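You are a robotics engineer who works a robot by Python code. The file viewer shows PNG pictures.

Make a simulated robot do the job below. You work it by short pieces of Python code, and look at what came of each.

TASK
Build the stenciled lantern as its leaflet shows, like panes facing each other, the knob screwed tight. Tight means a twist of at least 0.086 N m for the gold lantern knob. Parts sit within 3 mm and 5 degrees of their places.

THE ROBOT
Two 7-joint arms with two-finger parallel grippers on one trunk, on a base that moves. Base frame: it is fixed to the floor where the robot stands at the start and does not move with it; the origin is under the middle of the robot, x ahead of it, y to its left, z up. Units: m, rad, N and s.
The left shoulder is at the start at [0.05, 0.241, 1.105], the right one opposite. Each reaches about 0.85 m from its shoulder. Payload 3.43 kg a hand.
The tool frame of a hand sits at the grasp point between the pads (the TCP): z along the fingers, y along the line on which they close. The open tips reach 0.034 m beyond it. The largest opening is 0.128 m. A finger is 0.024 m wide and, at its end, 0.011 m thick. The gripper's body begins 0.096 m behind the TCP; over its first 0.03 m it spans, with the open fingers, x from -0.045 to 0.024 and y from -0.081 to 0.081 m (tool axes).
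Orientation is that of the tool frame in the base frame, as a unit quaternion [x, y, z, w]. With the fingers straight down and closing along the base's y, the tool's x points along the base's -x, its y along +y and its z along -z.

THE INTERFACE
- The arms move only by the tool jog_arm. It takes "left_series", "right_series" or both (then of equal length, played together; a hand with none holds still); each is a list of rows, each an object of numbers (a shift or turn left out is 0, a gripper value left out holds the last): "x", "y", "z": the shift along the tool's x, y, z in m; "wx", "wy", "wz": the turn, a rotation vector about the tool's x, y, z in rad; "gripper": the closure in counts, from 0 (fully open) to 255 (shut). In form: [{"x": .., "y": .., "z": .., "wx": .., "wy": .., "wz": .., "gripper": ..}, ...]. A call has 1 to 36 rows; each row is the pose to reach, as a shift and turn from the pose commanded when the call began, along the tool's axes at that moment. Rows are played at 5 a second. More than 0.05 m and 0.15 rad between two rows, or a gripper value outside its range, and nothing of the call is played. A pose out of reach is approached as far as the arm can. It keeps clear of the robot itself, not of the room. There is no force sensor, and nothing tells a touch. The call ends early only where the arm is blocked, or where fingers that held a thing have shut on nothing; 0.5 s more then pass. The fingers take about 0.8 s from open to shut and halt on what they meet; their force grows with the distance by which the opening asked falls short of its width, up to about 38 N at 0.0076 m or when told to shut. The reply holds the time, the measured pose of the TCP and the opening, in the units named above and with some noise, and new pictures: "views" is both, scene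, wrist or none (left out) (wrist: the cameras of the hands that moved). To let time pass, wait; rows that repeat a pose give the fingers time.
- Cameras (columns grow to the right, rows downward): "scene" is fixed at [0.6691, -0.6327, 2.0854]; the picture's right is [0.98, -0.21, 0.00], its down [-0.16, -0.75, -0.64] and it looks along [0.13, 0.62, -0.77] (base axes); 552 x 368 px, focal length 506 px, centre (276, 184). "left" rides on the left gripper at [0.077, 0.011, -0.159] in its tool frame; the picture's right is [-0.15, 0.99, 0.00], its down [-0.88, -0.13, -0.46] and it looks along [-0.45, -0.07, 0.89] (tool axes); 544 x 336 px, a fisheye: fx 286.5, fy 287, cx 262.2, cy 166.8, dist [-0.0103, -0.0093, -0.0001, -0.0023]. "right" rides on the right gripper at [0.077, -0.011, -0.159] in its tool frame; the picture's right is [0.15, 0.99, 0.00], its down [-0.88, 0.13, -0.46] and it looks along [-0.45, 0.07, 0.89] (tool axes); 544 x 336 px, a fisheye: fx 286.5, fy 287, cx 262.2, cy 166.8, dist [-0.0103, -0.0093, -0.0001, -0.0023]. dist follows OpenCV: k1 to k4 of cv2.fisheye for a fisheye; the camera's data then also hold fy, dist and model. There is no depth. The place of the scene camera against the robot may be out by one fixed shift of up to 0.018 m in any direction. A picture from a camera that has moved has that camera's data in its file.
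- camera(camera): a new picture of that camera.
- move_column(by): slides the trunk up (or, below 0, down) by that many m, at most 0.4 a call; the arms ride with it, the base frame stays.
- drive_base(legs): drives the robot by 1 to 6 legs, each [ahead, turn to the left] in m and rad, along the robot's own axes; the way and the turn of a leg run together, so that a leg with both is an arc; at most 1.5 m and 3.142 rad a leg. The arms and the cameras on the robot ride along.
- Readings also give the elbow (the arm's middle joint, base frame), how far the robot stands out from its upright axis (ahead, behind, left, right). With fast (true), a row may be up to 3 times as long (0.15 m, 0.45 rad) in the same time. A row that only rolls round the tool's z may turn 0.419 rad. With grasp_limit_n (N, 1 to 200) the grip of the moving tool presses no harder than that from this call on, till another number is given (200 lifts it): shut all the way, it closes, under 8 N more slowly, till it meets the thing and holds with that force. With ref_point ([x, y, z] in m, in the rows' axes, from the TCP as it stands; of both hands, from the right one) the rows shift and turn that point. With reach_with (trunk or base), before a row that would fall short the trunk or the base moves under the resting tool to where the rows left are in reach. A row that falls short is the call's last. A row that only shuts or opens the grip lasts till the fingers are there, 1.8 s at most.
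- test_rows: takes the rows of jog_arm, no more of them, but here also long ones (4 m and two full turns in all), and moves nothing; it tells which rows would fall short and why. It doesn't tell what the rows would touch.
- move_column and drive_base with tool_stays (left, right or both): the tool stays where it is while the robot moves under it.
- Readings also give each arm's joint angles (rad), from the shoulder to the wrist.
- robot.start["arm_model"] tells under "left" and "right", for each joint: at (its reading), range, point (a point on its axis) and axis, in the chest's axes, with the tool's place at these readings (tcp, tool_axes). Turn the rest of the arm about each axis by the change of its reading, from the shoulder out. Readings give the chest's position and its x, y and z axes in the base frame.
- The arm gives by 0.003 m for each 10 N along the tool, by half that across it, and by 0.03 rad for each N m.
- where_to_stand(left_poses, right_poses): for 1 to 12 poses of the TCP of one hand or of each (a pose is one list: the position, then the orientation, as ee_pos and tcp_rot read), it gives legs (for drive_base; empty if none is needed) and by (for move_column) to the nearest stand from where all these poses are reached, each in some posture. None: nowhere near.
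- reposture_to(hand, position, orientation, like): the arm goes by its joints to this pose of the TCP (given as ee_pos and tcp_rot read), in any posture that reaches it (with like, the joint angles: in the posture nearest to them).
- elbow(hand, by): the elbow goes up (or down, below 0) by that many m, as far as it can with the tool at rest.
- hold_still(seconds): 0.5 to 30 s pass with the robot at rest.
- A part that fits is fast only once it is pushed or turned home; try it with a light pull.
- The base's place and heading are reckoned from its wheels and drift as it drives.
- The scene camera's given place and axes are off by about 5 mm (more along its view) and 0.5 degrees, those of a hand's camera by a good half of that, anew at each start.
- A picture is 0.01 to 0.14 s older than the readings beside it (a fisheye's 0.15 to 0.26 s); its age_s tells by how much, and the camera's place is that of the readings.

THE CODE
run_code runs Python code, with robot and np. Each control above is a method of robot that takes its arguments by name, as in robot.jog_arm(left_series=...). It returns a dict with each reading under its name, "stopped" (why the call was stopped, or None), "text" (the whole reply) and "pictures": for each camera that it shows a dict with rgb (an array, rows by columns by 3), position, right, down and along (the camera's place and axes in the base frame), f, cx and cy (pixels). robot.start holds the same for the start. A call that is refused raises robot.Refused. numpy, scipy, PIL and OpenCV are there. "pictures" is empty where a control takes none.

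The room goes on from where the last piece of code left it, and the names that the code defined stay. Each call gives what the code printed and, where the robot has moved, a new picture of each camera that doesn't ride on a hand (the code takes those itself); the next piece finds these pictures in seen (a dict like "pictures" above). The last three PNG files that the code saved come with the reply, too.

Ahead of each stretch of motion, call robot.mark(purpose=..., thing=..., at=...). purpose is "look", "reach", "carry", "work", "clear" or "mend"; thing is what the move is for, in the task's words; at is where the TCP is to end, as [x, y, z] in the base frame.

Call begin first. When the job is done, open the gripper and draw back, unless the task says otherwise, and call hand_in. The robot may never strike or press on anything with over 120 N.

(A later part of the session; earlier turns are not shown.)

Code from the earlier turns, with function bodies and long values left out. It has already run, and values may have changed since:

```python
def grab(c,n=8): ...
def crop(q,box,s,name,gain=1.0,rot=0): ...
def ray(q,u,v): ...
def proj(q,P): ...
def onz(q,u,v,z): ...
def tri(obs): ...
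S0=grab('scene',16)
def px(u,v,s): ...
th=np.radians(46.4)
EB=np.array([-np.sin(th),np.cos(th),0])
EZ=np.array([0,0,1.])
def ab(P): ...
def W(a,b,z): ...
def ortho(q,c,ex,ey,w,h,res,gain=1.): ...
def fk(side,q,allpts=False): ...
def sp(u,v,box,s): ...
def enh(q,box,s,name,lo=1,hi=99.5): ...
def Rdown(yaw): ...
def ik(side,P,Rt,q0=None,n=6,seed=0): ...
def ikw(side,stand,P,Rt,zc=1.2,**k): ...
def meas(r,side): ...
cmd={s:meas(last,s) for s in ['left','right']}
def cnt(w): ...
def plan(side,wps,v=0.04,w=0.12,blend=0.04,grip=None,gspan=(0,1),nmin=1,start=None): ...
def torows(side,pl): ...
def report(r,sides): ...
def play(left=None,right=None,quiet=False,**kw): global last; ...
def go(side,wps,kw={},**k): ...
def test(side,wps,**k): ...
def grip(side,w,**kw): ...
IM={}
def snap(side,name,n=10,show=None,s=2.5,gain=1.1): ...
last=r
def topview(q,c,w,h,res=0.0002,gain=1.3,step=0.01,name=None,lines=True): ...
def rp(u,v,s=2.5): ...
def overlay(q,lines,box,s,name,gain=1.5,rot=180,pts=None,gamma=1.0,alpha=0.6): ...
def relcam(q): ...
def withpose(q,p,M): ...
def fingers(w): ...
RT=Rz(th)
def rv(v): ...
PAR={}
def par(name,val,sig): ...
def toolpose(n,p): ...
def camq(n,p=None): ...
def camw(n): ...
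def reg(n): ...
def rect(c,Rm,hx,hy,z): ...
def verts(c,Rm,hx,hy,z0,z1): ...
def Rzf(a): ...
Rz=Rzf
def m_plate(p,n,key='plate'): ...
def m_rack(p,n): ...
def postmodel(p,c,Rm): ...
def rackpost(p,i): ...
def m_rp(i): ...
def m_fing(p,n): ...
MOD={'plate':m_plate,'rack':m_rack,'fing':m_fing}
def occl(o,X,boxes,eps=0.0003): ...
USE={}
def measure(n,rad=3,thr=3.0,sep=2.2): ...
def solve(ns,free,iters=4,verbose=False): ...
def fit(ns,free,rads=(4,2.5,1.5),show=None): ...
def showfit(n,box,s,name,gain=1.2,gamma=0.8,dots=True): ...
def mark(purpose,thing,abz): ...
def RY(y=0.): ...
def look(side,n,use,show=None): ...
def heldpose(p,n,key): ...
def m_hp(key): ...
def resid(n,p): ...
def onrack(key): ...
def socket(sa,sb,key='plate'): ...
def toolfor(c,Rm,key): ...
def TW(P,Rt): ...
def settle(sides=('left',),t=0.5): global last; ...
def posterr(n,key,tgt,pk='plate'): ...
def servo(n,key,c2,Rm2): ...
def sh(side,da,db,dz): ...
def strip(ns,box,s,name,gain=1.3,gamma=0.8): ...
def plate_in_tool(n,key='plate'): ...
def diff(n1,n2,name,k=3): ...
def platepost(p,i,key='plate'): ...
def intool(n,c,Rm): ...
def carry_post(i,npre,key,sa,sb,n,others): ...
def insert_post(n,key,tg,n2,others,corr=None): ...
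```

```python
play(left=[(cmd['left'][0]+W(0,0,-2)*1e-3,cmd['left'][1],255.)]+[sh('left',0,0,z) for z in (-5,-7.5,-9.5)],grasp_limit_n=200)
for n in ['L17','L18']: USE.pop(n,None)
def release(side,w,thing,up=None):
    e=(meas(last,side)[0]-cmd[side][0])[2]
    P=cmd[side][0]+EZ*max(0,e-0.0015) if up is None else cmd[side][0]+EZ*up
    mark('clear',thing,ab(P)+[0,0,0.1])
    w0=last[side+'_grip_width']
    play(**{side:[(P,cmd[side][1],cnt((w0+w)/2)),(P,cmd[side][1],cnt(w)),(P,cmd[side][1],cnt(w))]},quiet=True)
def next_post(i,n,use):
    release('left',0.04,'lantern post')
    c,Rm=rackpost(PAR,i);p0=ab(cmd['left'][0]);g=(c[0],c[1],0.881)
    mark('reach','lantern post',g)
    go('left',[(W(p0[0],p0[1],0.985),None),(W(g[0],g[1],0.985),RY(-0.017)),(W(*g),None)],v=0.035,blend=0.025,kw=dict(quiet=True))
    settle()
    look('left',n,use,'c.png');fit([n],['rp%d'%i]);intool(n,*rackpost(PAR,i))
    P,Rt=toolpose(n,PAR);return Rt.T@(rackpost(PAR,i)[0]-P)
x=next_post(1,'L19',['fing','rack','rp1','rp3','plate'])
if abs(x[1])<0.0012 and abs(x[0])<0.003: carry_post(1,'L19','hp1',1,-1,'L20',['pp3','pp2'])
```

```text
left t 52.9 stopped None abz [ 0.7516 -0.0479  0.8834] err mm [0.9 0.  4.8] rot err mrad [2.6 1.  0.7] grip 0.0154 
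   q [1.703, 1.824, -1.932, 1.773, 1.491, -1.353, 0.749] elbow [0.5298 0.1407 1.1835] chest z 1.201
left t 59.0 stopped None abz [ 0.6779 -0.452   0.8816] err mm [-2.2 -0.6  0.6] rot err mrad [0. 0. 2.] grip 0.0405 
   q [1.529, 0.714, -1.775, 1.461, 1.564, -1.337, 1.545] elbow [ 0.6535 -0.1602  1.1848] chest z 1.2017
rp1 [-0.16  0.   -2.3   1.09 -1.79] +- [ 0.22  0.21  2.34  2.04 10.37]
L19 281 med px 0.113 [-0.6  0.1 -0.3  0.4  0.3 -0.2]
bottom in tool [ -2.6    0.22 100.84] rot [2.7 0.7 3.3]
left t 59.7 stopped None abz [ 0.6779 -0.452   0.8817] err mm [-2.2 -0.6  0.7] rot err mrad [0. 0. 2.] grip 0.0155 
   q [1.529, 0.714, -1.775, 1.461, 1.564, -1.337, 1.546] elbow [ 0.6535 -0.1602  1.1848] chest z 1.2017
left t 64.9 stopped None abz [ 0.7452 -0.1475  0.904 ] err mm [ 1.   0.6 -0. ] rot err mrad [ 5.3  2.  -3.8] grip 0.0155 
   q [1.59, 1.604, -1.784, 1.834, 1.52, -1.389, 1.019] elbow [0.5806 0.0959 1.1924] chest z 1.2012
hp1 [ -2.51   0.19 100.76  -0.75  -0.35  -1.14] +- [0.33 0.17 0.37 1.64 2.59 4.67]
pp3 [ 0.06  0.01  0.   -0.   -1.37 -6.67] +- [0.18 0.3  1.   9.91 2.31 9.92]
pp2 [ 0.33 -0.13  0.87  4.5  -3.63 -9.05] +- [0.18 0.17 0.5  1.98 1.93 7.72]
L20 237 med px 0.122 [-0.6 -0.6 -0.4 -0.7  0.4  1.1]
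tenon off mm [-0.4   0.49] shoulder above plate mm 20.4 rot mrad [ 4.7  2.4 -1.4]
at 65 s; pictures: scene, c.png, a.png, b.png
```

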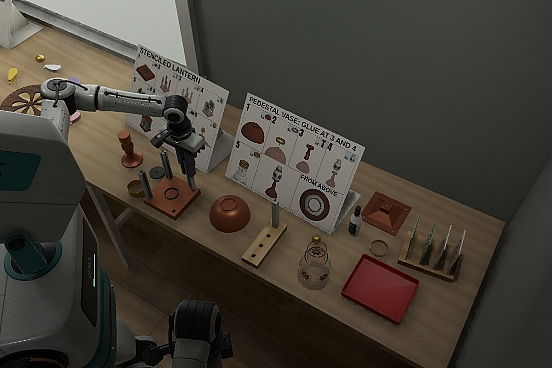

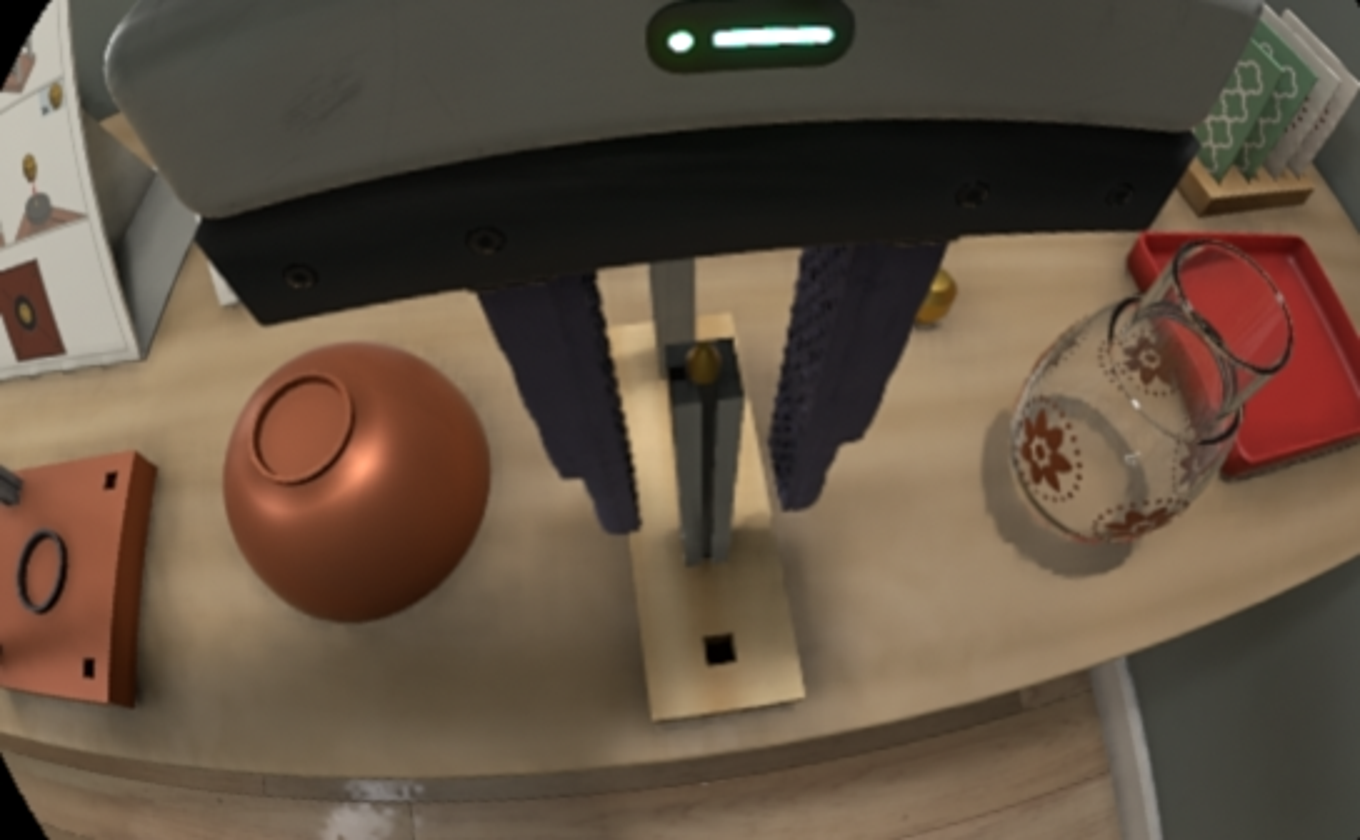

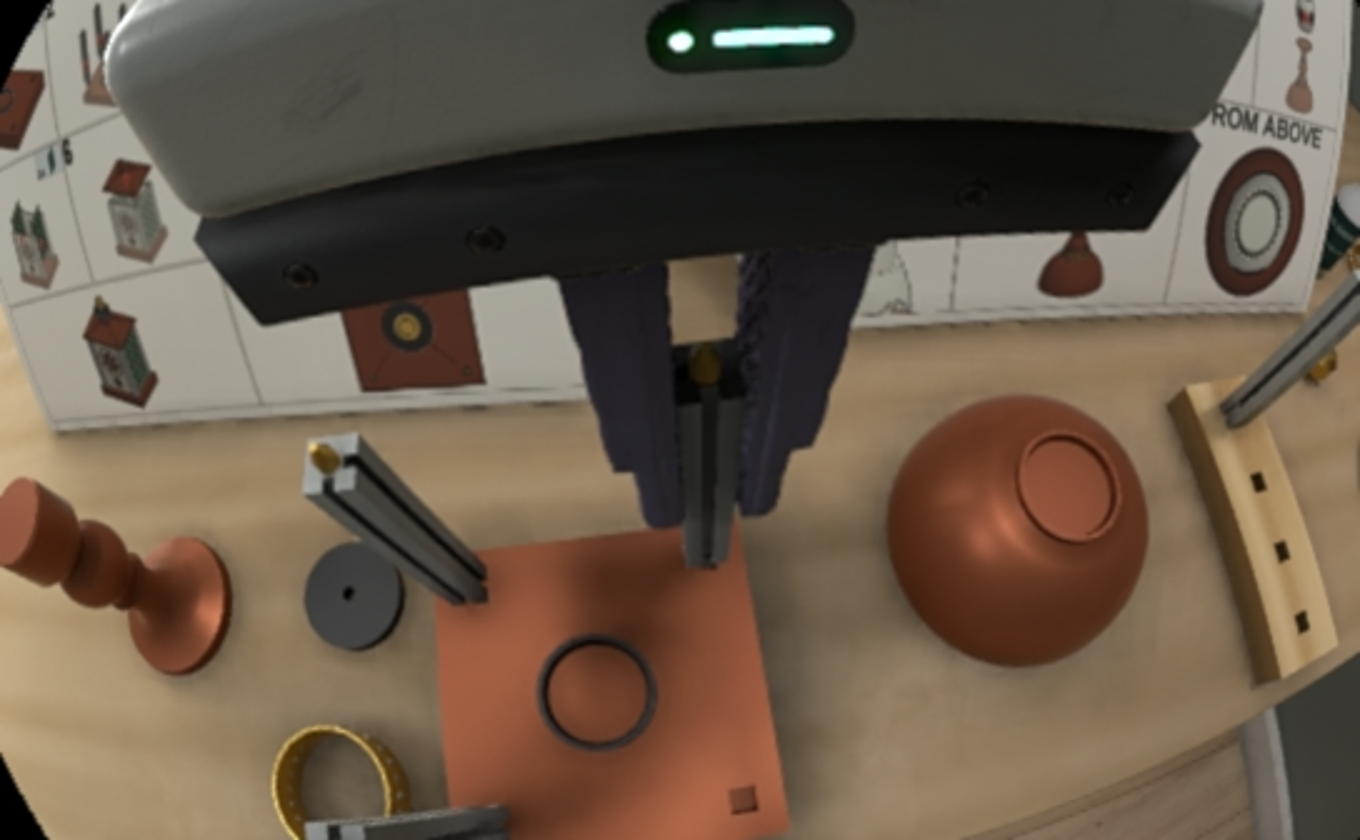

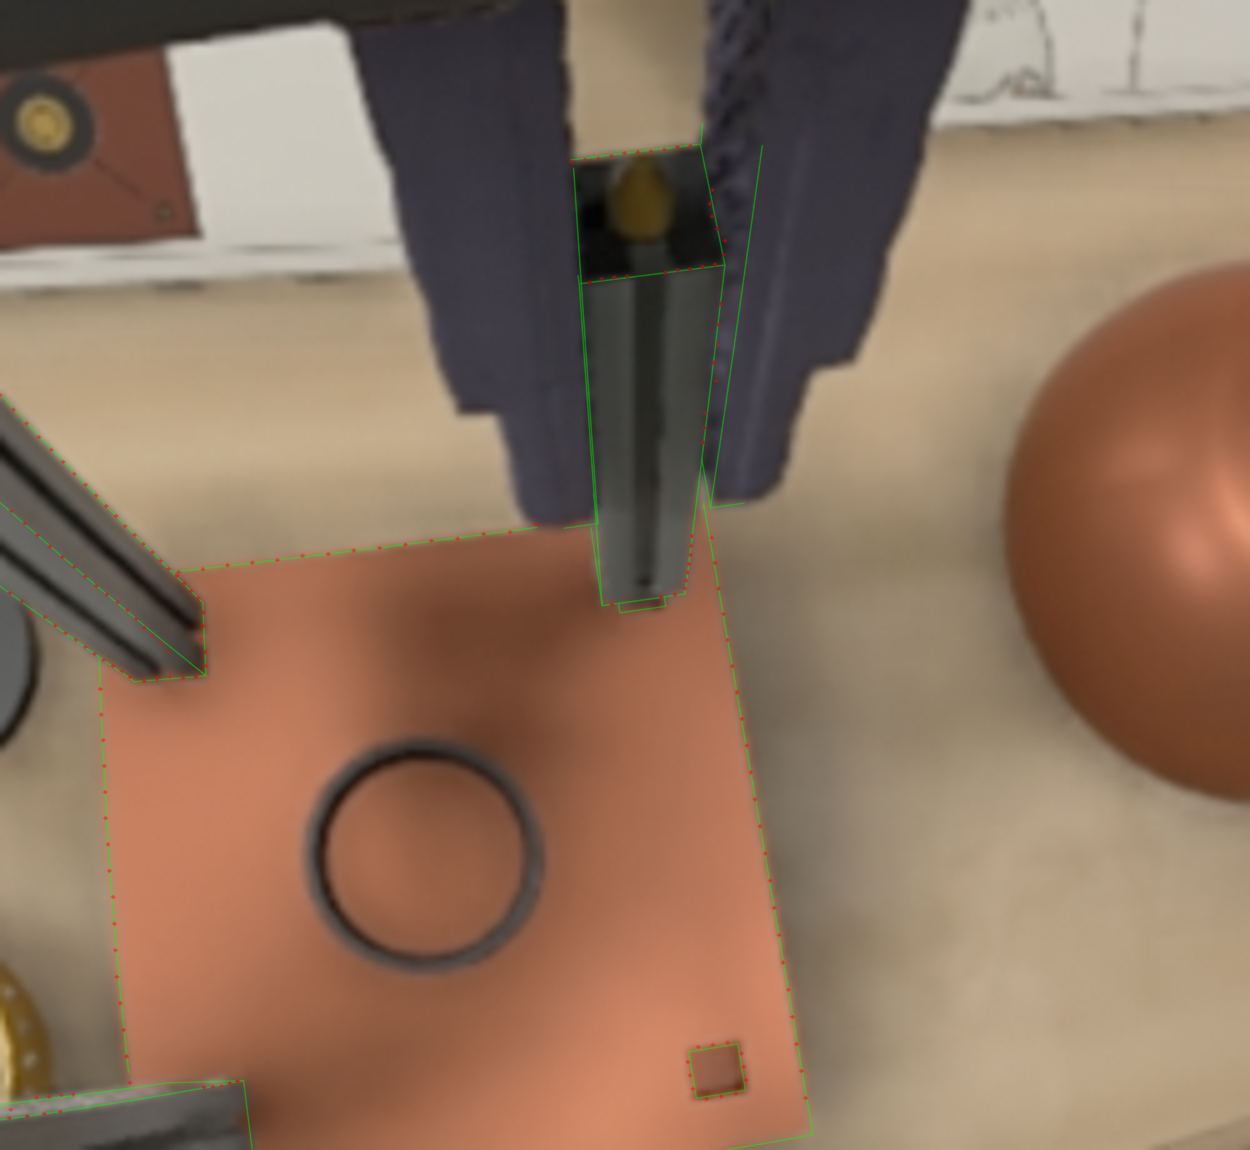

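```python
insert_post('L20','hp1',socket(1,-1),'L21',['pp3','pp2'],corr=(0.5,0.0))
```

```text
left t 66.4 stopped None abz [ 0.7456 -0.1489  0.891 ] err mm [ 1.  -0.8  0.4] rot err mrad [ 5.3  2.  -3.8] grip 0.0155 
   q [1.566, 1.593, -1.801, 1.822, 1.511, -1.347, 1.021] elbow [0.5815 0.0916 1.1959] chest z 1.2012
left t 67.7 stopped None abz [ 0.7441 -0.1484  0.8851] err mm [-0.6 -0.3  8. ] rot err mrad [ 3.7 -1.6  0.7] grip 0.0155 
   q [1.546, 1.587, -1.808, 1.817, 1.504, -1.321, 1.023] elbow [0.5823 0.0923 1.1979] chest z 1.2011
expected home z 0.8836037266625439
(array([ 47.44,  49.77, 101.03]), array([  4.9,  -2.8, -20.9])) [ -2.5098   0.1908 100.7596]
at 68 s; pictures: scene, b.png
```

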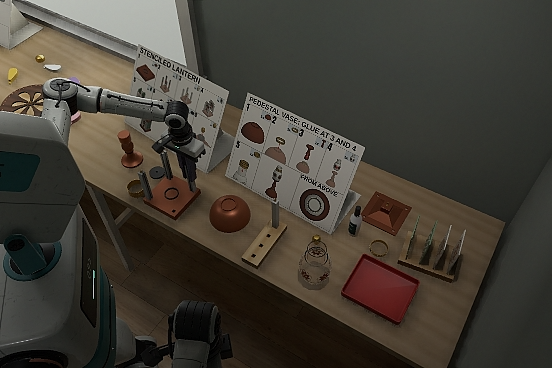

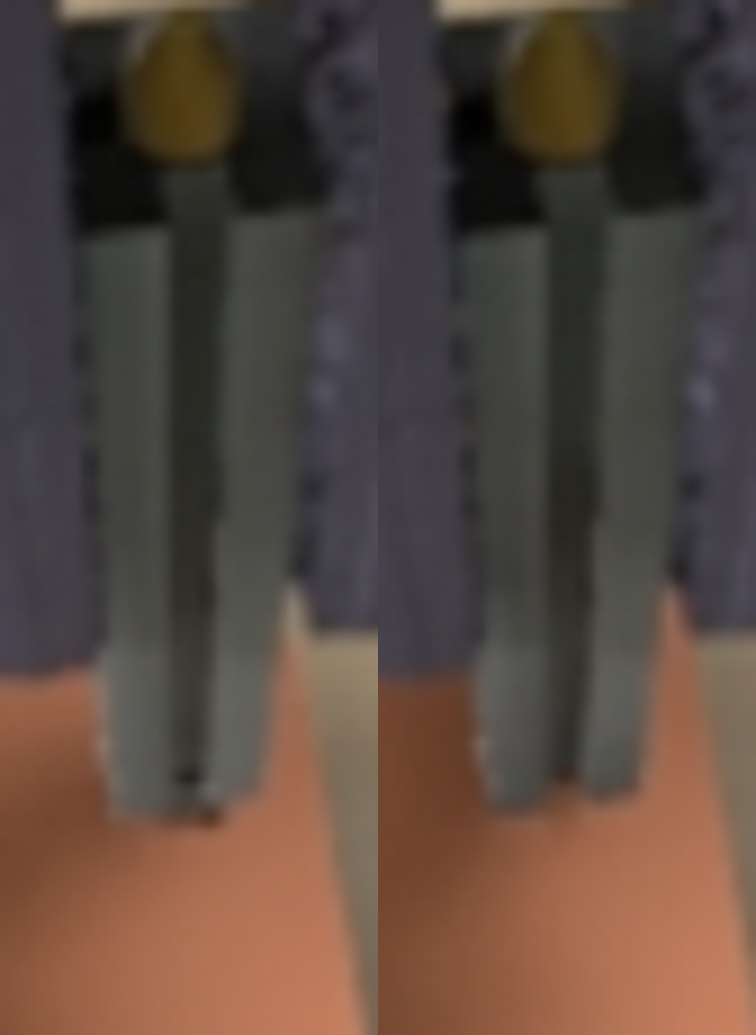

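```python
USE.pop('L21')
x=next_post(3,'L22',['fing','rack','rp3','plate'])
if abs(x[1])<0.0012 and abs(x[0])<0.0035: carry_post(3,'L22','hp3',-1,-1,'L23',['pp3','pp2','pp1'])
```

```text
left t 73.2 stopped None abz [ 0.7637 -0.4524  0.8805] err mm [ 0.8  0.5 -0.5] rot err mrad [-3.7  1.6  2. ] grip 0.0402 
   q [1.511, 0.649, -1.759, 1.093, 1.634, -1.347, 1.236] elbow [ 0.6487 -0.1795  1.1825] chest z 1.2005
rp3 [ 0.03  0.07 -3.18  5.25  3.61] +- [0.28 0.18 1.6  2.34 8.23]
L22 233 med px 0.126 [-1.2 -0.   0.2  0.7  0.8  0.6]
bottom in tool [ -1.13  -0.25 100.44] rot [ 0.7  2.9 -1.8]
left t 73.9 stopped None abz [ 0.7629 -0.4519  0.8821] err mm [-0.   1.   1.1] rot err mrad [-3.7  1.6  2. ] grip 0.0156 
   q [1.511, 0.649, -1.759, 1.091, 1.634, -1.347, 1.234] elbow [ 0.6487 -0.1795  1.1825] chest z 1.2005
left t 79.3 stopped None abz [ 0.646  -0.146   0.9039] err mm [ 0.2 -0.1  0.3] rot err mrad [ 0.   0.  -1.9] grip 0.0156 
   q [1.642, 1.773, -1.862, 2.231, 1.421, -1.405, 1.257] elbow [0.5414 0.1282 1.1917] chest z 1.2001
hp3 [ -0.47   0.   100.4    1.97   0.91   0.69] +- [0.38 0.17 0.37 1.55 2.91 4.66]
pp3 [-0.15 -0.04  0.66  1.05 -1.09  7.36] +- [0.17 0.18 0.52 2.09 2.   5.88]
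pp2 [ 0.12  0.02  0.43  0.17  1.83 14.51] +- [ 0.26  0.19  0.57  6.38  9.23 15.85]
pp1 [-0.   -0.02 -0.    1.46 -0.22  0.6 ] +- [ 0.3   0.24  1.    6.54  9.94 19.17]
L23 274 med px 0.107 [-0.6  0.1 -0.7 -0.3  0.7 -0.2]
tenon off mm [-1.28  0.2 ] shoulder above plate mm 20.44 rot mrad [-2.1  1.4 -2.4]
at 79 s; pictures: scene, c.png, a.png, b.png
```

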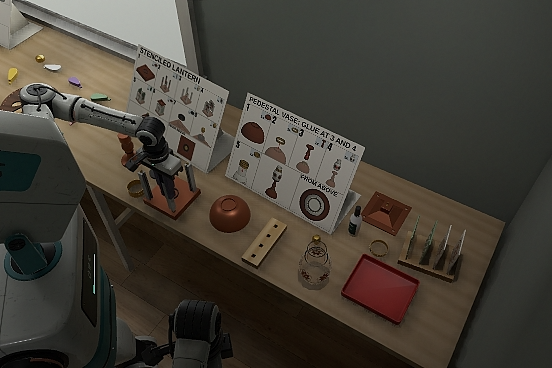

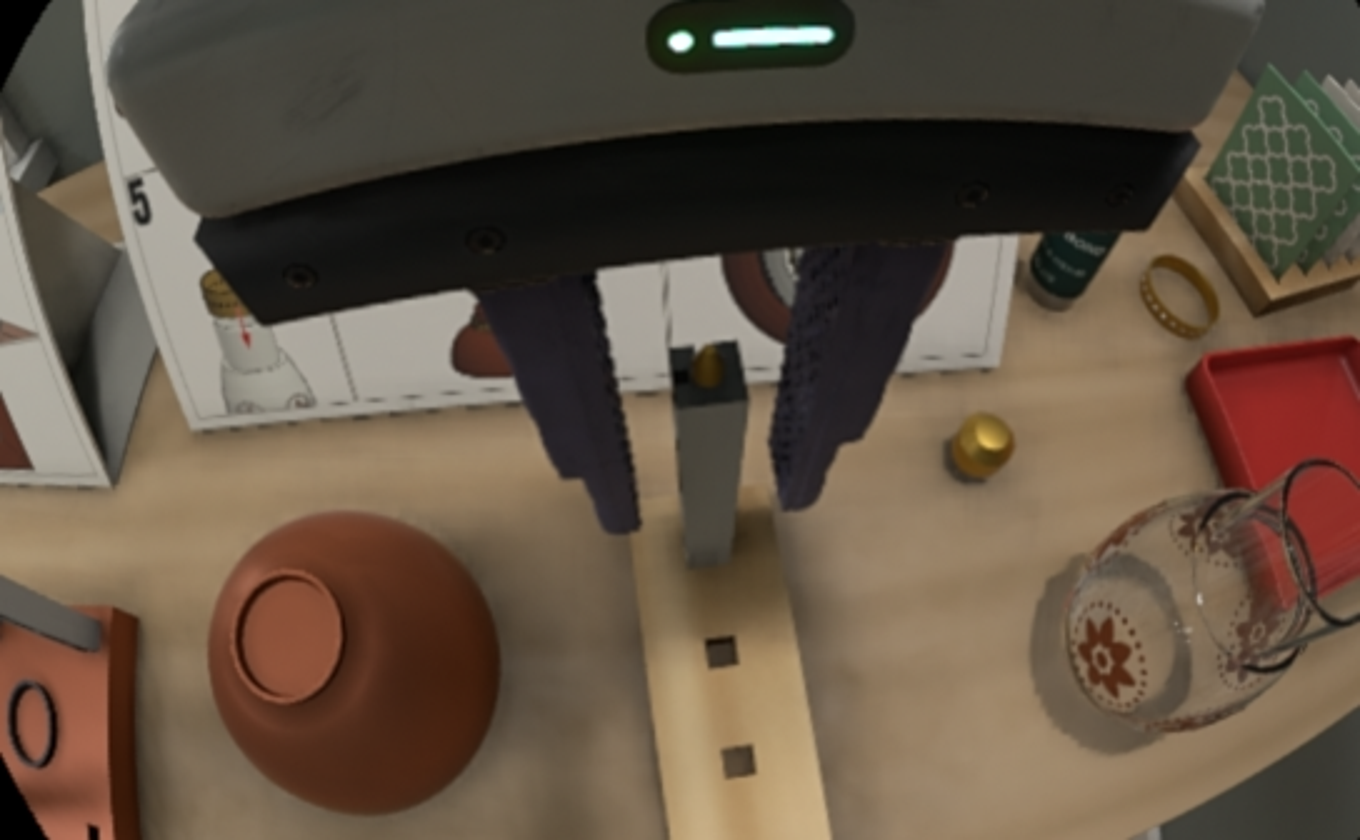

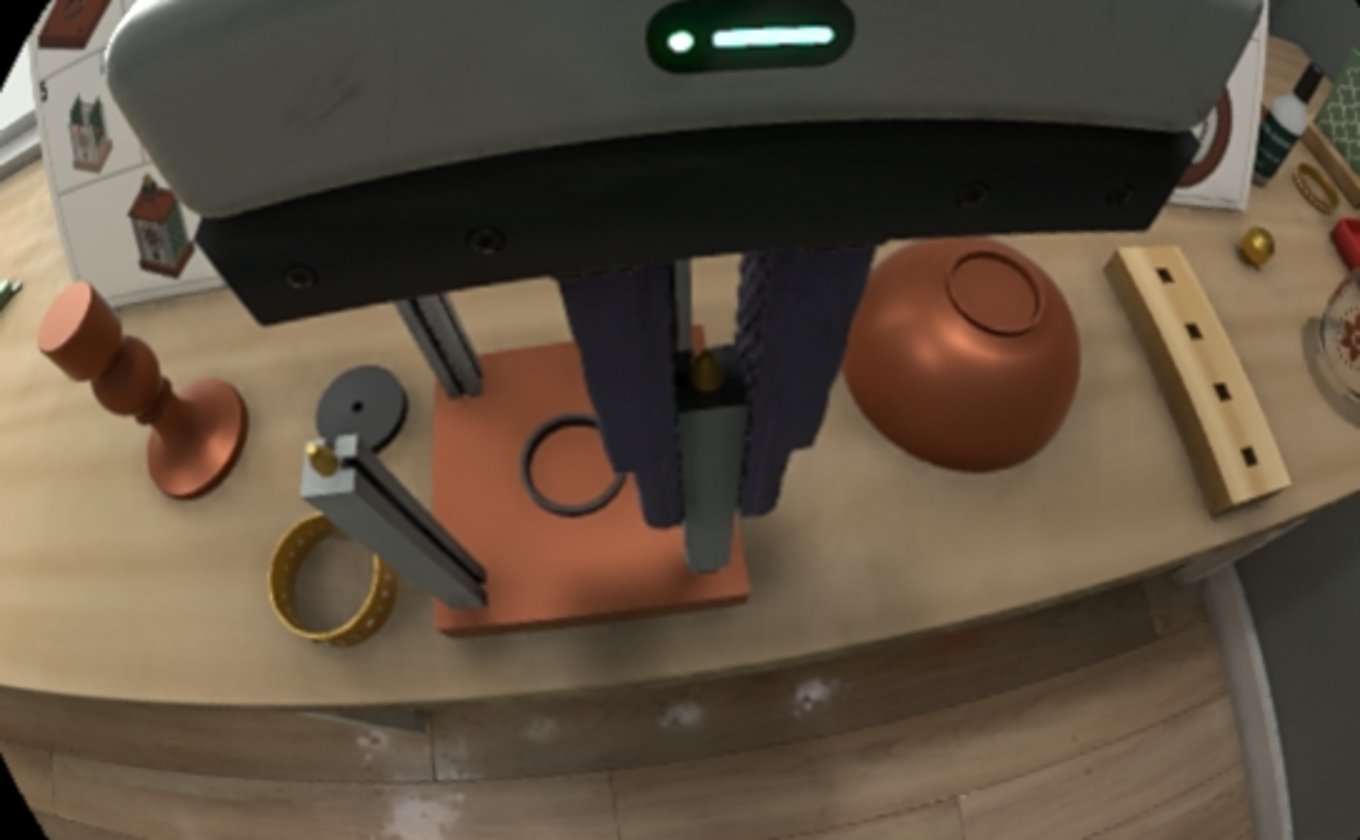

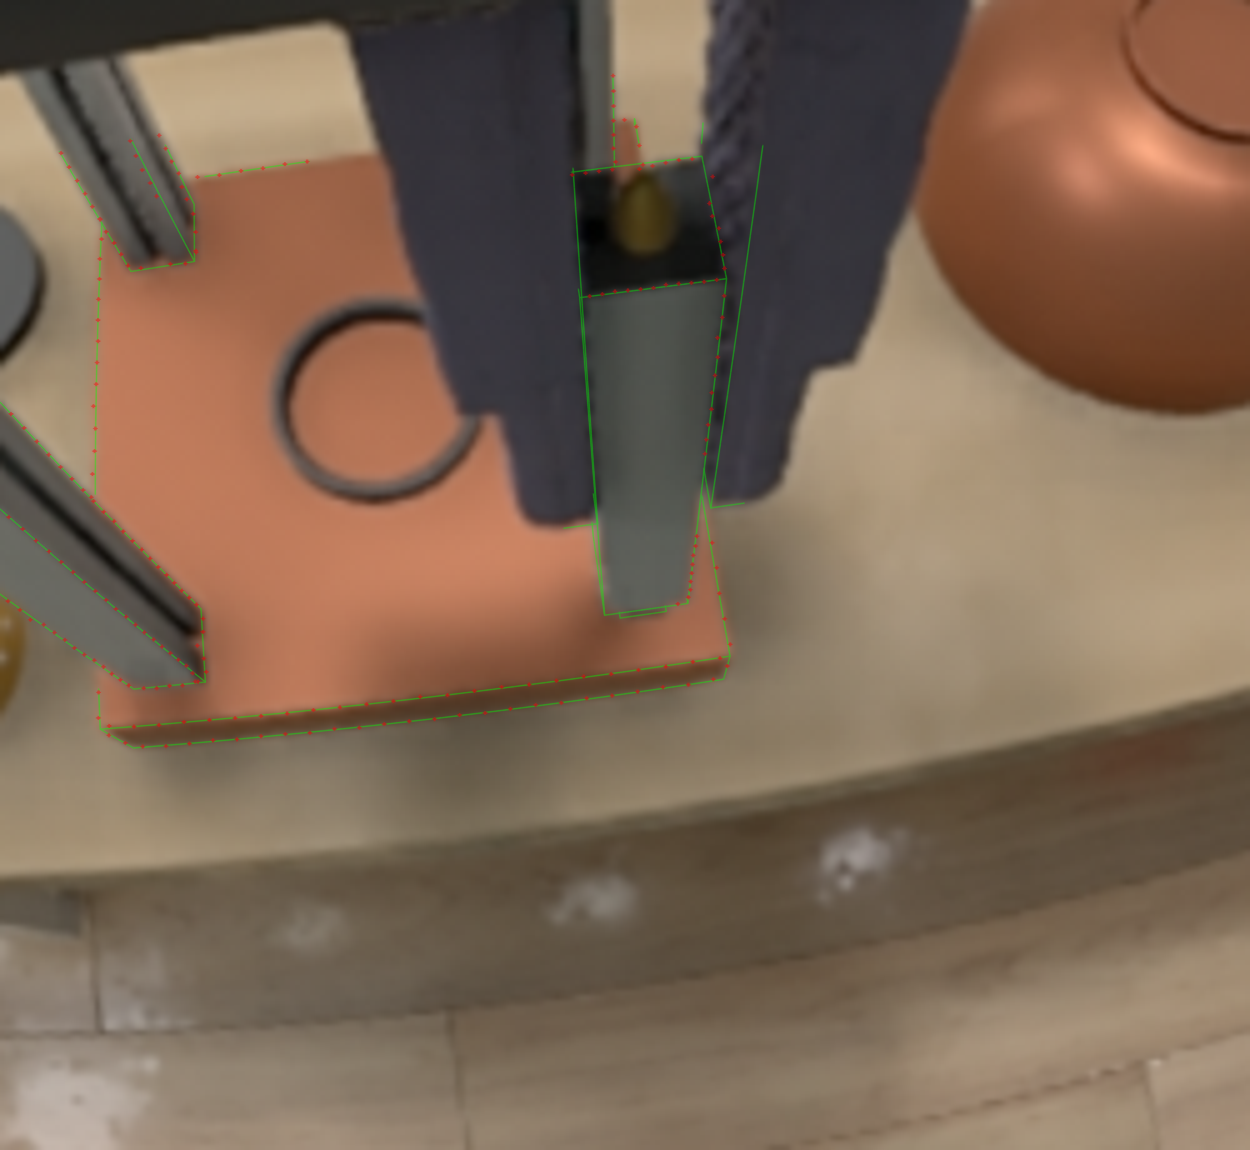

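```python
insert_post('L23','hp3',socket(-1,-1),'L24',['pp3','pp2','pp1'],corr=(1.1,0.0))
```

```text
left t 81.0 stopped None abz [ 0.6479 -0.1461  0.8904] err mm [ 1.  -0.2  0.2] rot err mrad [ 5.3  2.  -1.9] grip 0.0156 
   q [1.618, 1.752, -1.887, 2.21, 1.401, -1.367, 1.264] elbow [0.5486 0.1281 1.1901] chest z 1.2001
left t 82.3 stopped None abz [ 0.6465 -0.1455  0.883 ] err mm [-0.4  0.4  6. ] rot err mrad [ 0.   0.  -1.9] grip 0.0156 
   q [1.599, 1.747, -1.897, 2.201, 1.388, -1.337, 1.26] elbow [0.547  0.1276 1.1946] chest z 1.1997
expected home z 0.8834587203549892
(array([-50.55,  50.24, 101.22]), array([  1.8,   1.3, -24.2])) [ -0.4724   0.005  100.3983]
at 82 s; pictures: scene, b.png
```

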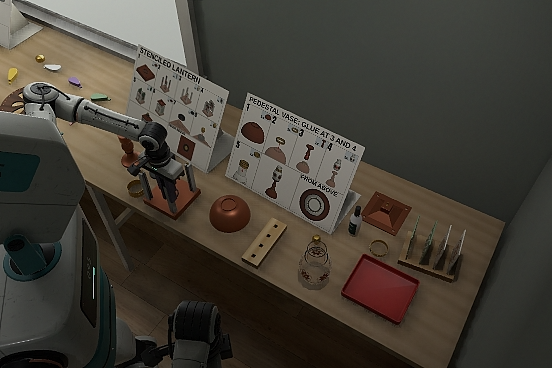

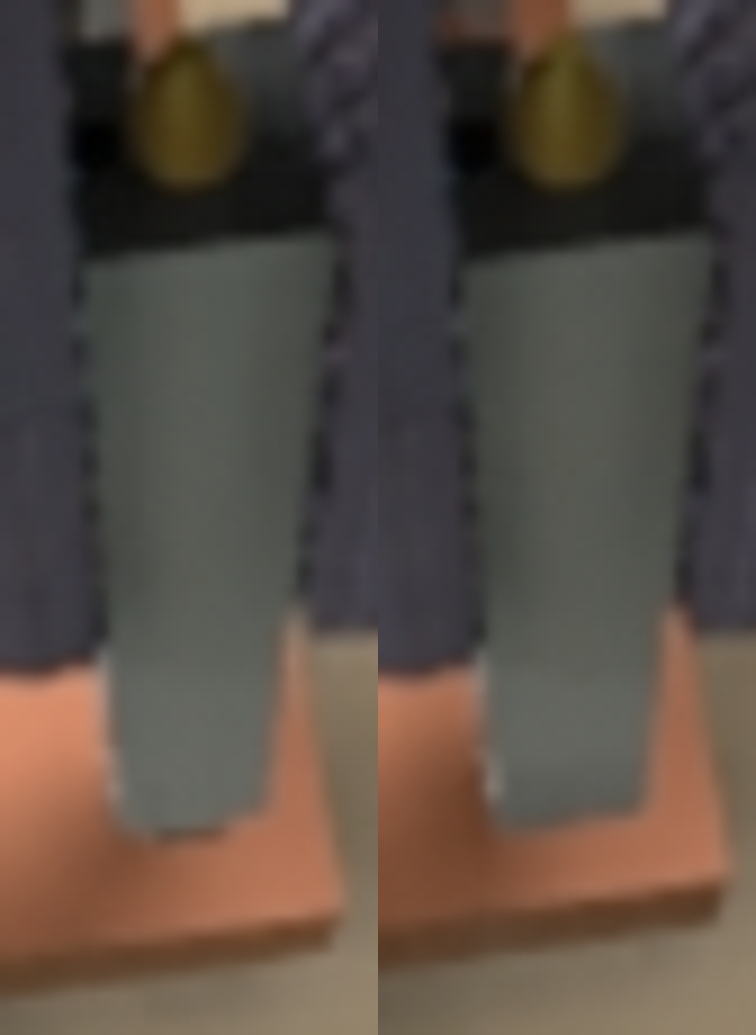

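```python
USE.pop('L24')
release('left',0.04,'lantern post')
p0=ab(cmd['left'][0])
def RYP(y,pitch): return rv(-EB*pitch)@RY(y)
wps=[(W(p0[0],p0[1],0.99),None),(W(0.80,-0.16,1.10),RYP(-1.5,0.1)),(W(0.995,-0.17,1.145),RYP(-2.9,0.43))]
pl=plan('left',wps,v=0.035,w=0.14,blend=0.02);print(len(pl))
t=robot.test_rows(left_series=torows('left',pl))['text'];print(t)
if t.startswith('every'):
    mark('look','candle',(0.995,-0.17,1.145))
    play(left=pl);settle()
    look('left','L25',{'fing':[],'plate':None,'rack':None,'pp0':None,'pp1':None,'pp2':None,'pp3':None})
    crop(IM['L25'],(0,0,544,336),2.5,'a.png',1.2)
```

```text
25
every row is in reach
left t 88.7 stopped None abz [ 0.9936 -0.1713  1.1458] err mm [-1.4 -1.3  0.8] rot err mrad [ 0.3 -0.6 -0.4] grip 0.0406 
   q [1.955, 1.082, -1.614, 0.843, 1.283, -1.539, -2.382] elbow [ 0.644  -0.0385  1.2582] chest z 1.2002
left t 89.2 stopped None abz [ 0.9936 -0.1708  1.1454] err mm [-1.4 -0.8  0.4] rot err mrad [-1.3 -4.5  2.1] grip 0.0406 
   q [1.953, 1.086, -1.614, 0.846, 1.283, -1.538, -2.377] elbow [ 0.644  -0.0385  1.2582] chest z 1.2003
at 89 s; pictures: scene, a.png
```

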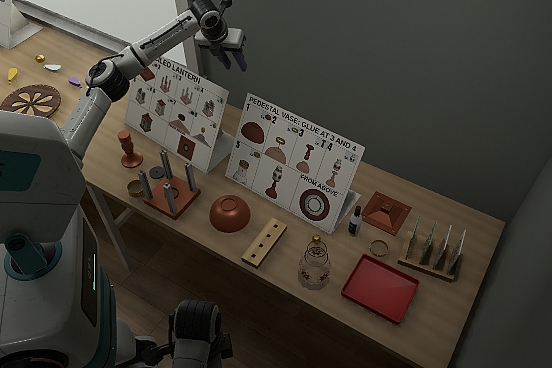

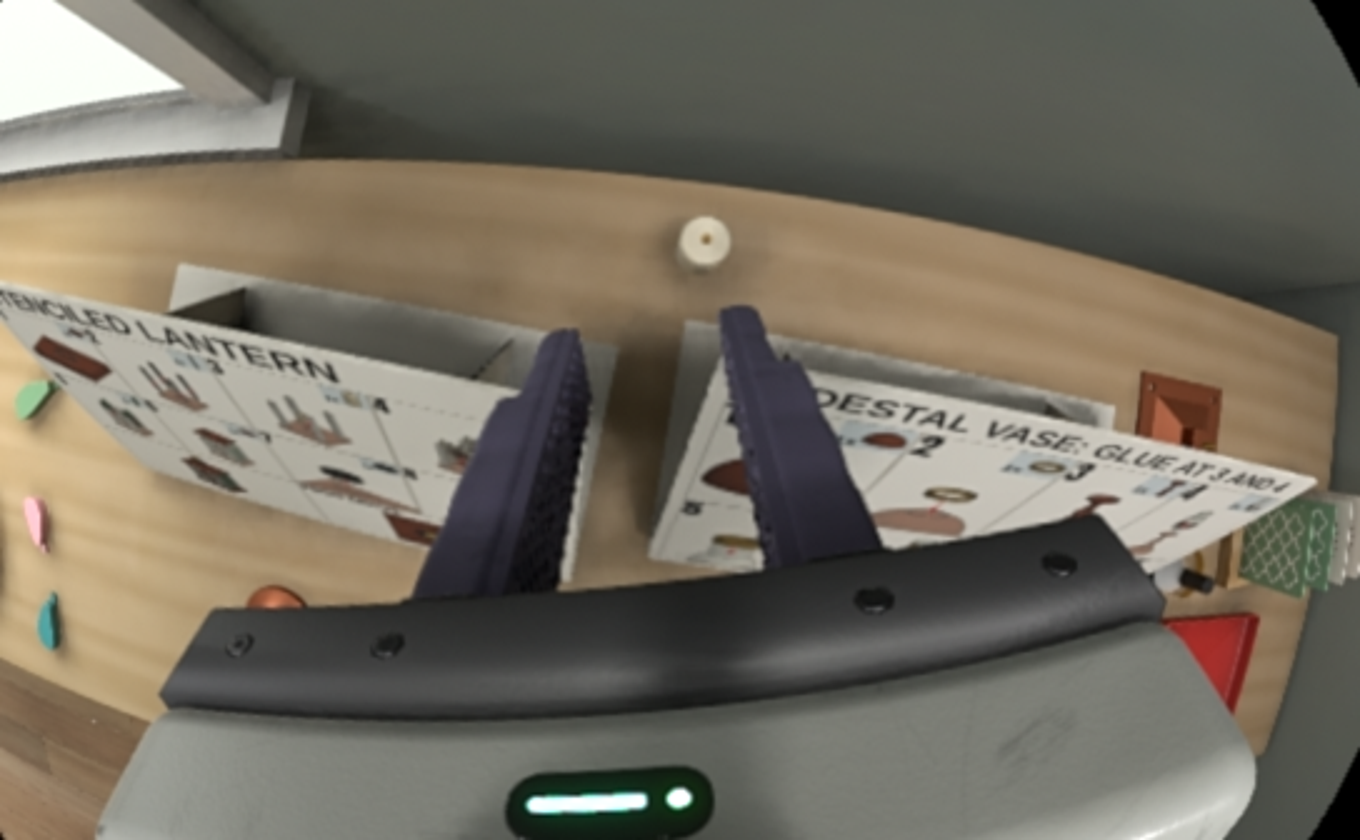

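```python
USE.pop('L25');q=camq('L25');print(q['position'])
for z in (0.80,0.815,0.83): print('candle top',onz(q,*px(705,241,2.5),z),onz(q,*px(680,241,2.5),z)[1]-onz(q,*px(730,241,2.5),z)[1])
for n,p in dict(back1=(320,158),back2=(700,181),back3=(1000,235),corner=(1337,337),foot1L=(180,263),foot1R=(618,346),foot2L=(685,320),foot2R=(1115,405),foot2front=(648,557),fin1=(514,340),fin2=(787,354),fin3=(1047,403)).items(): print(n,onz(q,*px(*p,2.5),0.762))
# scene camera in table axes, fitted on known points
Sq=withpose(S0,RT.T@S0['position'],RT.T@np.array([S0['right'],S0['down'],S0['along']]).T)
print('leaf1 TR',tri([(camq('L2'),*px(1091,404,2.5)),(camq('R1'),*px(1214,795,2.5))]))
print('leaf2 TL',tri([(camq('R2'),*px(1337,647,2.5)),(q,*px(722,358,2.5))]))
print('leaf1 BR',tri([(camq('L2'),*px(815,138,2.5)),(camq('L22'),*rp(110,487)),(camq('R2'),*px(1232,356,2.5))]))
print('leaf2 BL',tri([(camq('L2'),*px(793,216,2.5)),(camq('L22'),*rp(192,432)),(q,*px(648,557,2.5))]))
print('leaf2 BR',tri([(camq('L2'),*px(497,545,2.5)),(camq('L22'),*rp(1000,367)),(camq('L20'),*rp(1308,311))]))
print('leaf2 TR',tri([(Sq,*px(1097,438,3)),(q,*px(1316,480,2.5))]))
print('wall corner line',[ (lambda o,d:o+d*(-1.075-o[1])/d[1])(*ray(q,*px(*p,2.5))) for p in [(1290,289),(1350,283)]],[ (lambda o,d:o+d*(1.29-o[0])/d[0])(*ray(Sq,*px(*p,3))) for p in [(1540,640),(1650,480)]])
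crop(q,(230,50,340,160),9,'a.png',1.2)
enh(q,(0,0,544,150),3,'b.png',0,60)
```

```text
[ 0.9976 -0.1642  1.3271]
candle top [ 1.112  -0.2115  0.8   ] 0.037464446786459465
candle top [ 1.1088 -0.2102  0.815 ] 0.03639822698732828
candle top [ 1.1055 -0.2088  0.83  ] 0.03533200718819701
back1 [1.1749 0.1232 0.762 ]
back2 [ 1.1704 -0.2069  0.762 ]
back3 [ 1.1647 -0.4794  0.762 ]
corner [ 1.1564 -1.0538  0.762 ]
foot1L [1.079  0.2614 0.762 ]
foot1R [ 1.0294 -0.1535  0.762 ]
foot2L [ 1.0549 -0.2044  0.762 ]
foot2R [ 1.0264 -0.6241  0.762 ]
foot2front [ 0.8633 -0.192   0.762 ]
fin1 [ 1.0273 -0.0704  0.762 ]
fin2 [ 1.0361 -0.2889  0.762 ]
fin3 [ 1.0201 -0.5399  0.762 ]
leaf1 TR (array([ 0.9762, -0.1461,  1.0364]), [0.0042703772185080915, 0.004270377218508187])
leaf2 TL (array([ 1.0137, -0.2029,  1.0239]), [5.013736678823204e-05, 5.013736678820367e-05])
leaf1 BR (array([ 0.8383, -0.1307,  0.7634]), [0.000957238651116999, 0.001550237923980386, 0.0015225439278304593])
leaf2 BL (array([ 0.8636, -0.1913,  0.7624]), [0.000993052951900277, 0.0008677535308713543, 0.0006828390855765059])
leaf2 BR (array([ 0.8312, -0.6097,  0.766 ]), [0.001169250864485361, 0.0005977044643744262, 0.0007753616284364932])
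leaf2 TR (array([ 0.9883, -0.606 ,  1.0396]), [0.0062195008147699566, 0.006219500814770256])
wall corner line [array([ 1.2329, -1.075 ,  0.6533]), array([ 1.231 , -1.075 ,  0.7766])] [array([ 1.29  , -1.0682,  0.7046]), array([ 1.29  , -1.0782,  0.9778])]
at 89 s; pictures: a.png, b.png
```

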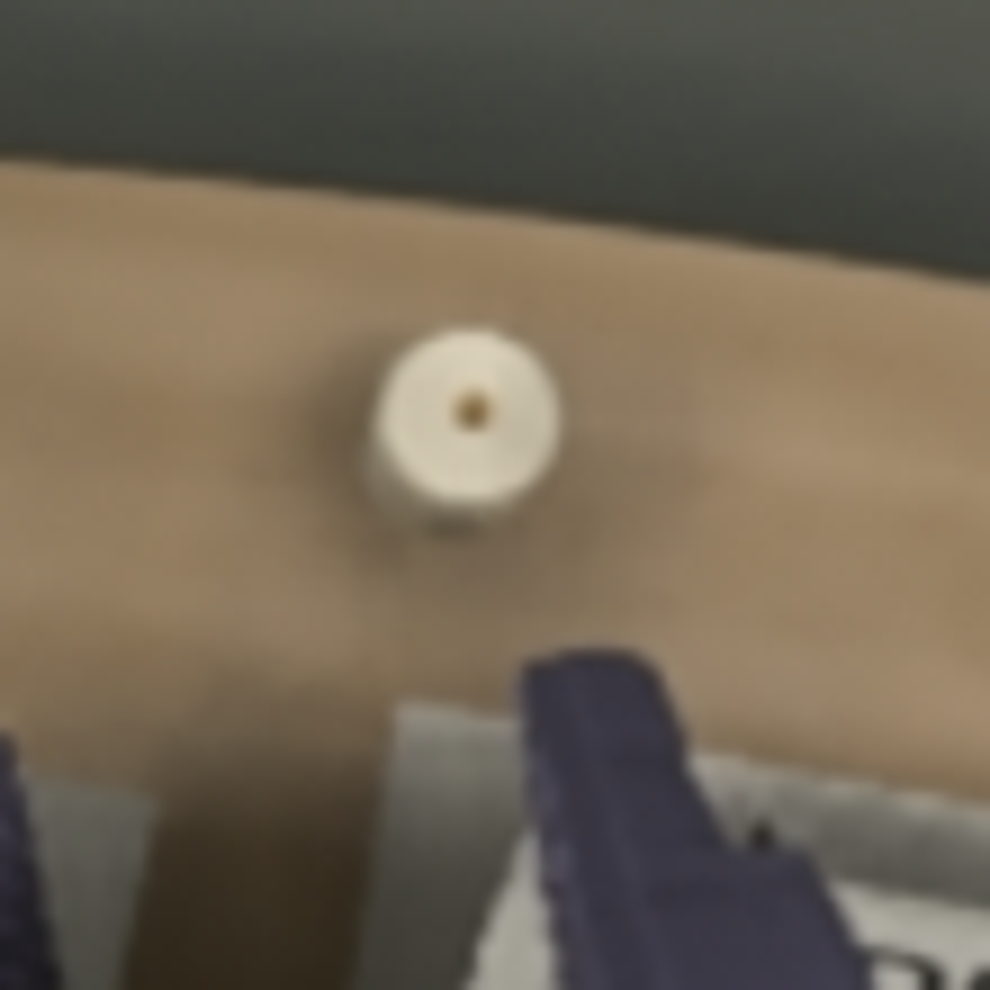

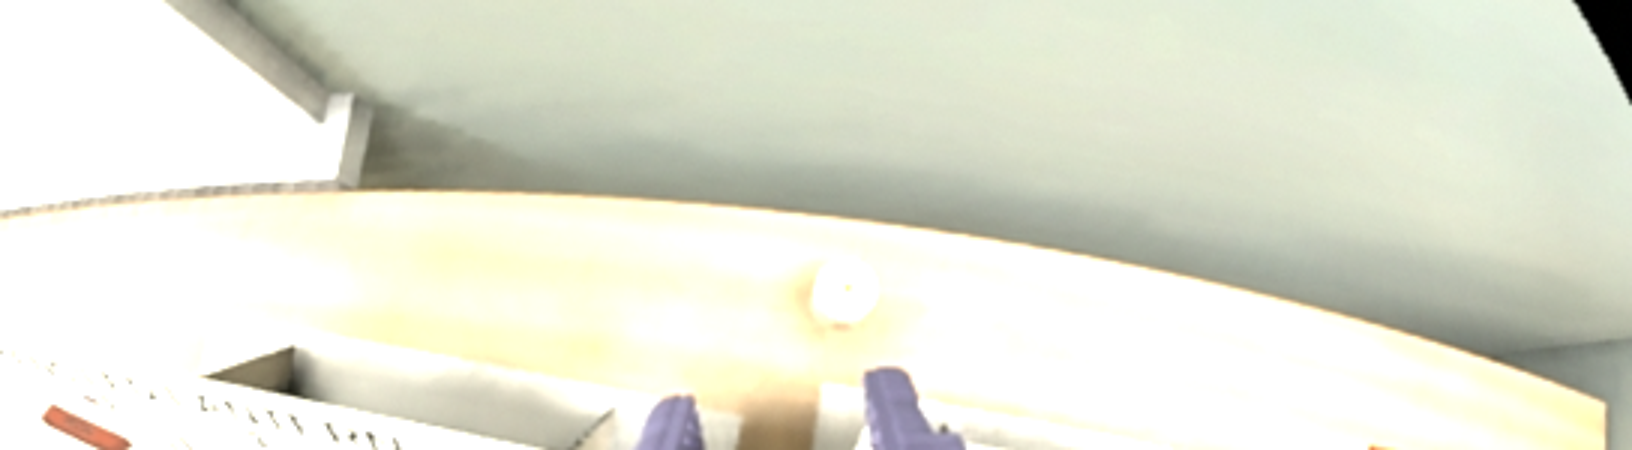

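```python
S=grab('scene',8)
ls=[]
for z in (0.76,0.68):
    for rr in (0.15,0.22):
        t=np.linspace(0,2*np.pi,60);ls.append(np.c_[0.2707+0.008+rr*np.cos(t),-0.0652+0.012+rr*np.sin(t),np.ones(60)*z])
overlay(S,ls,(0,180,220,368),5,'a.png',gain=2,rot=0)
print('front edge',[onz(camq('L3'),*rp(*p),0.761) for p in [(300,728),(700,705),(1100,620)]])
seedR=np.array([1.5,0.6,-1.5,1.4,-1.5,1.6,-1.5])
for ar,br,psi in [(0.36,-0.385,35),(0.37,-0.385,30),(0.35,-0.40,42)]:
    st=(*W(ar,br,0)[:2],th+np.radians(psi));print(ar,br,psi,'R shoulder',ab(np.r_[st[:2],0]+Rz(st[2])@[0.05,-0.241,0]))
    for nm,p,y in [('pane4',(0.932,-0.962,0.895),0.11),('pane4 up',(0.932,-0.962,1.0),0.11),('left side',(0.70,-0.047,1.02),0),('left side',(0.70,-0.047,0.895),0),('far',(0.748,-0.098,1.02),1.57),('near',(0.648,-0.096,0.895),1.57),('roof',(0.995,-0.73,0.83),0),('roof',(0.995,-0.73,0.83),1.57),('knob',(0.79,-0.575,0.80),0),('knob',(0.79,-0.575,0.80),1.57),('screw',(0.698,-0.097,1.0),0.8)]:
        q_,e,m=ikw('right',st,W(*p),RY(y),q0=seedR,n=1);print('  ',nm,np.round(q_,2),round(e,4),round(m,2))
    st=(st[0],st[1],0)
    q_,e,m=ikw('left',st,W(1.109,-0.21,0.828),RY(-2.75),q0=np.array([1.6,0.9,-2.2,1,1.8,-1.2,-2.4]),n=1);print('   candle',np.round(q_,2),e,m,ab(fk('left',q_,True)[2][3]+[st[0],st[1],1.2]))
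```

```text
front edge [array([ 0.6048, -0.1619,  0.761 ]), array([ 0.6023, -0.431 ,  0.761 ]), array([ 0.5992, -0.7099,  0.761 ])]
0.36 -0.385 35 R shoulder [ 0.5392 -0.5537  0.    ]
   pane4 [ 1.2   1.98 -1.67  1.43 -1.57  1.11 -3.  ] 0.0917 0.0
   pane4 up [ 1.2   2.05 -1.36  1.47 -1.57  1.42 -3.  ] 0.1002 0.0
   left side [ 1.83 -0.1  -1.75  1.14 -1.25  1.49 -1.33] 0.0 0.3
   left side [ 1.5  -0.1  -1.7   1.13 -1.59  1.43 -1.3 ] 0.0 0.31
   far [ 1.71  0.13 -1.59  1.33 -1.44  1.61 -2.89] 0.0 0.11
   near [ 1.54 -0.   -1.75  1.49 -1.59  1.39 -2.6 ] 0.0 0.4
   roof [ 0.9   1.58 -1.36  1.32 -1.45  1.13 -2.82] 0.0 0.19
   roof [-1.08  2.41 -0.64  1.32 -2.69 -0.67 -2.22] 0.0 0.07
   knob [ 1.07  1.66 -1.76  2.25 -2.01  1.02 -1.82] 0.0 0.27
   knob [ 1.77  1.47 -2.57  2.31 -2.25  1.06 -3.  ] 0.0475 0.0
   screw [ 1.82  0.07 -1.77  1.44 -1.3   1.43 -2.  ] 0.0 0.47
   candle [ 1.38  1.33 -1.85  0.97  1.8  -1.17 -2.34] 6.313234356958149e-06 0.663408989542662 [ 0.8464 -0.1168  1.177 ]
0.37 -0.385 30 R shoulder [ 0.5338 -0.5687  0.    ]
   pane4 [ 1.14  1.88 -1.57  1.43 -1.57  1.14 -3.  ] 0.0845 0.0
   pane4 up [ 1.15  1.95 -1.27  1.46 -1.57  1.45 -3.  ] 0.0923 0.0
   left side [ 1.79 -0.23 -1.69  1.03 -1.31  1.54 -1.37] 0.0 0.17
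   left side [ 1.45 -0.23 -1.65  1.02 -1.64  1.47 -1.36] 0.0 0.17
   far [ 1.7  -0.01 -1.56  1.24 -1.46  1.62 -2.94] 0.0 0.06
   near [ 1.5  -0.12 -1.72  1.41 -1.62  1.42 -2.65] 0.0 0.28
   roof [ 0.92  1.46 -1.28  1.32 -1.54  1.21 -2.78] 0.0 0.23
   roof [ 1.69  1.36 -2.57  1.77 -2.42  0.74 -3.  ] 0.1767 0.0
   knob [ 1.01  1.54 -1.65  2.23 -2.02  1.09 -1.81] 0.0 0.28
   knob [ 1.79  1.33 -2.57  2.29 -2.19  1.03 -3.  ] 0.0392 0.0
   screw [ 1.8  -0.06 -1.74  1.35 -1.31  1.45 -2.04] 0.0 0.34
   candle [ 1.35  1.37 -1.79  1.04  1.76 -1.17 -2.3 ] 2.8991163396709225e-06 0.7062545167553895 [ 0.8507 -0.1058  1.1774]
0.35 -0.4 42 R shoulder [ 0.5484 -0.5456  0.    ]
   pane4 [ 1.27  2.12 -1.77  1.45 -1.57  1.09 -3.  ] 0.0946 0.0
   pane4 up [ 1.26  2.19 -1.45  1.48 -1.57  1.41 -3.  ] 0.1038 0.0
   left side [ 1.85  0.04 -1.8   1.21 -1.23  1.47 -1.28] 0.0 0.44
   left side [ 1.5   0.05 -1.69  1.2  -1.6   1.43 -1.25] 0.0 0.45
   far [ 1.73  0.27 -1.62  1.39 -1.42  1.59 -2.85] 0.0 0.15
   near [ 1.56  0.13 -1.77  1.54 -1.58  1.37 -2.56] 0.0 0.44
   roof [ 1.38  1.73 -1.87  1.35 -1.42  1.1  -2.82] 0.0 0.18
   roof [-1.01  2.3  -0.76  1.35 -2.64 -0.66 -2.28] 0.0 0.14
   knob [ 0.67  1.78 -1.48  2.27 -2.02  0.87 -1.74] 0.0 0.24
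   knob [-0.58  2.11 -0.55  2.27 -2.15  0.4  -2.88] 0.0 0.12
   screw [ 1.84  0.2  -1.8   1.5  -1.29  1.42 -1.96] 0.0 0.59
   candle [ 1.35  1.31 -1.82  0.87  1.84 -1.18 -2.42] 3.590422866982213e-06 0.5854661210831695 [ 0.8385 -0.1368  1.1732]
at 89 s; pictures: a.png
```

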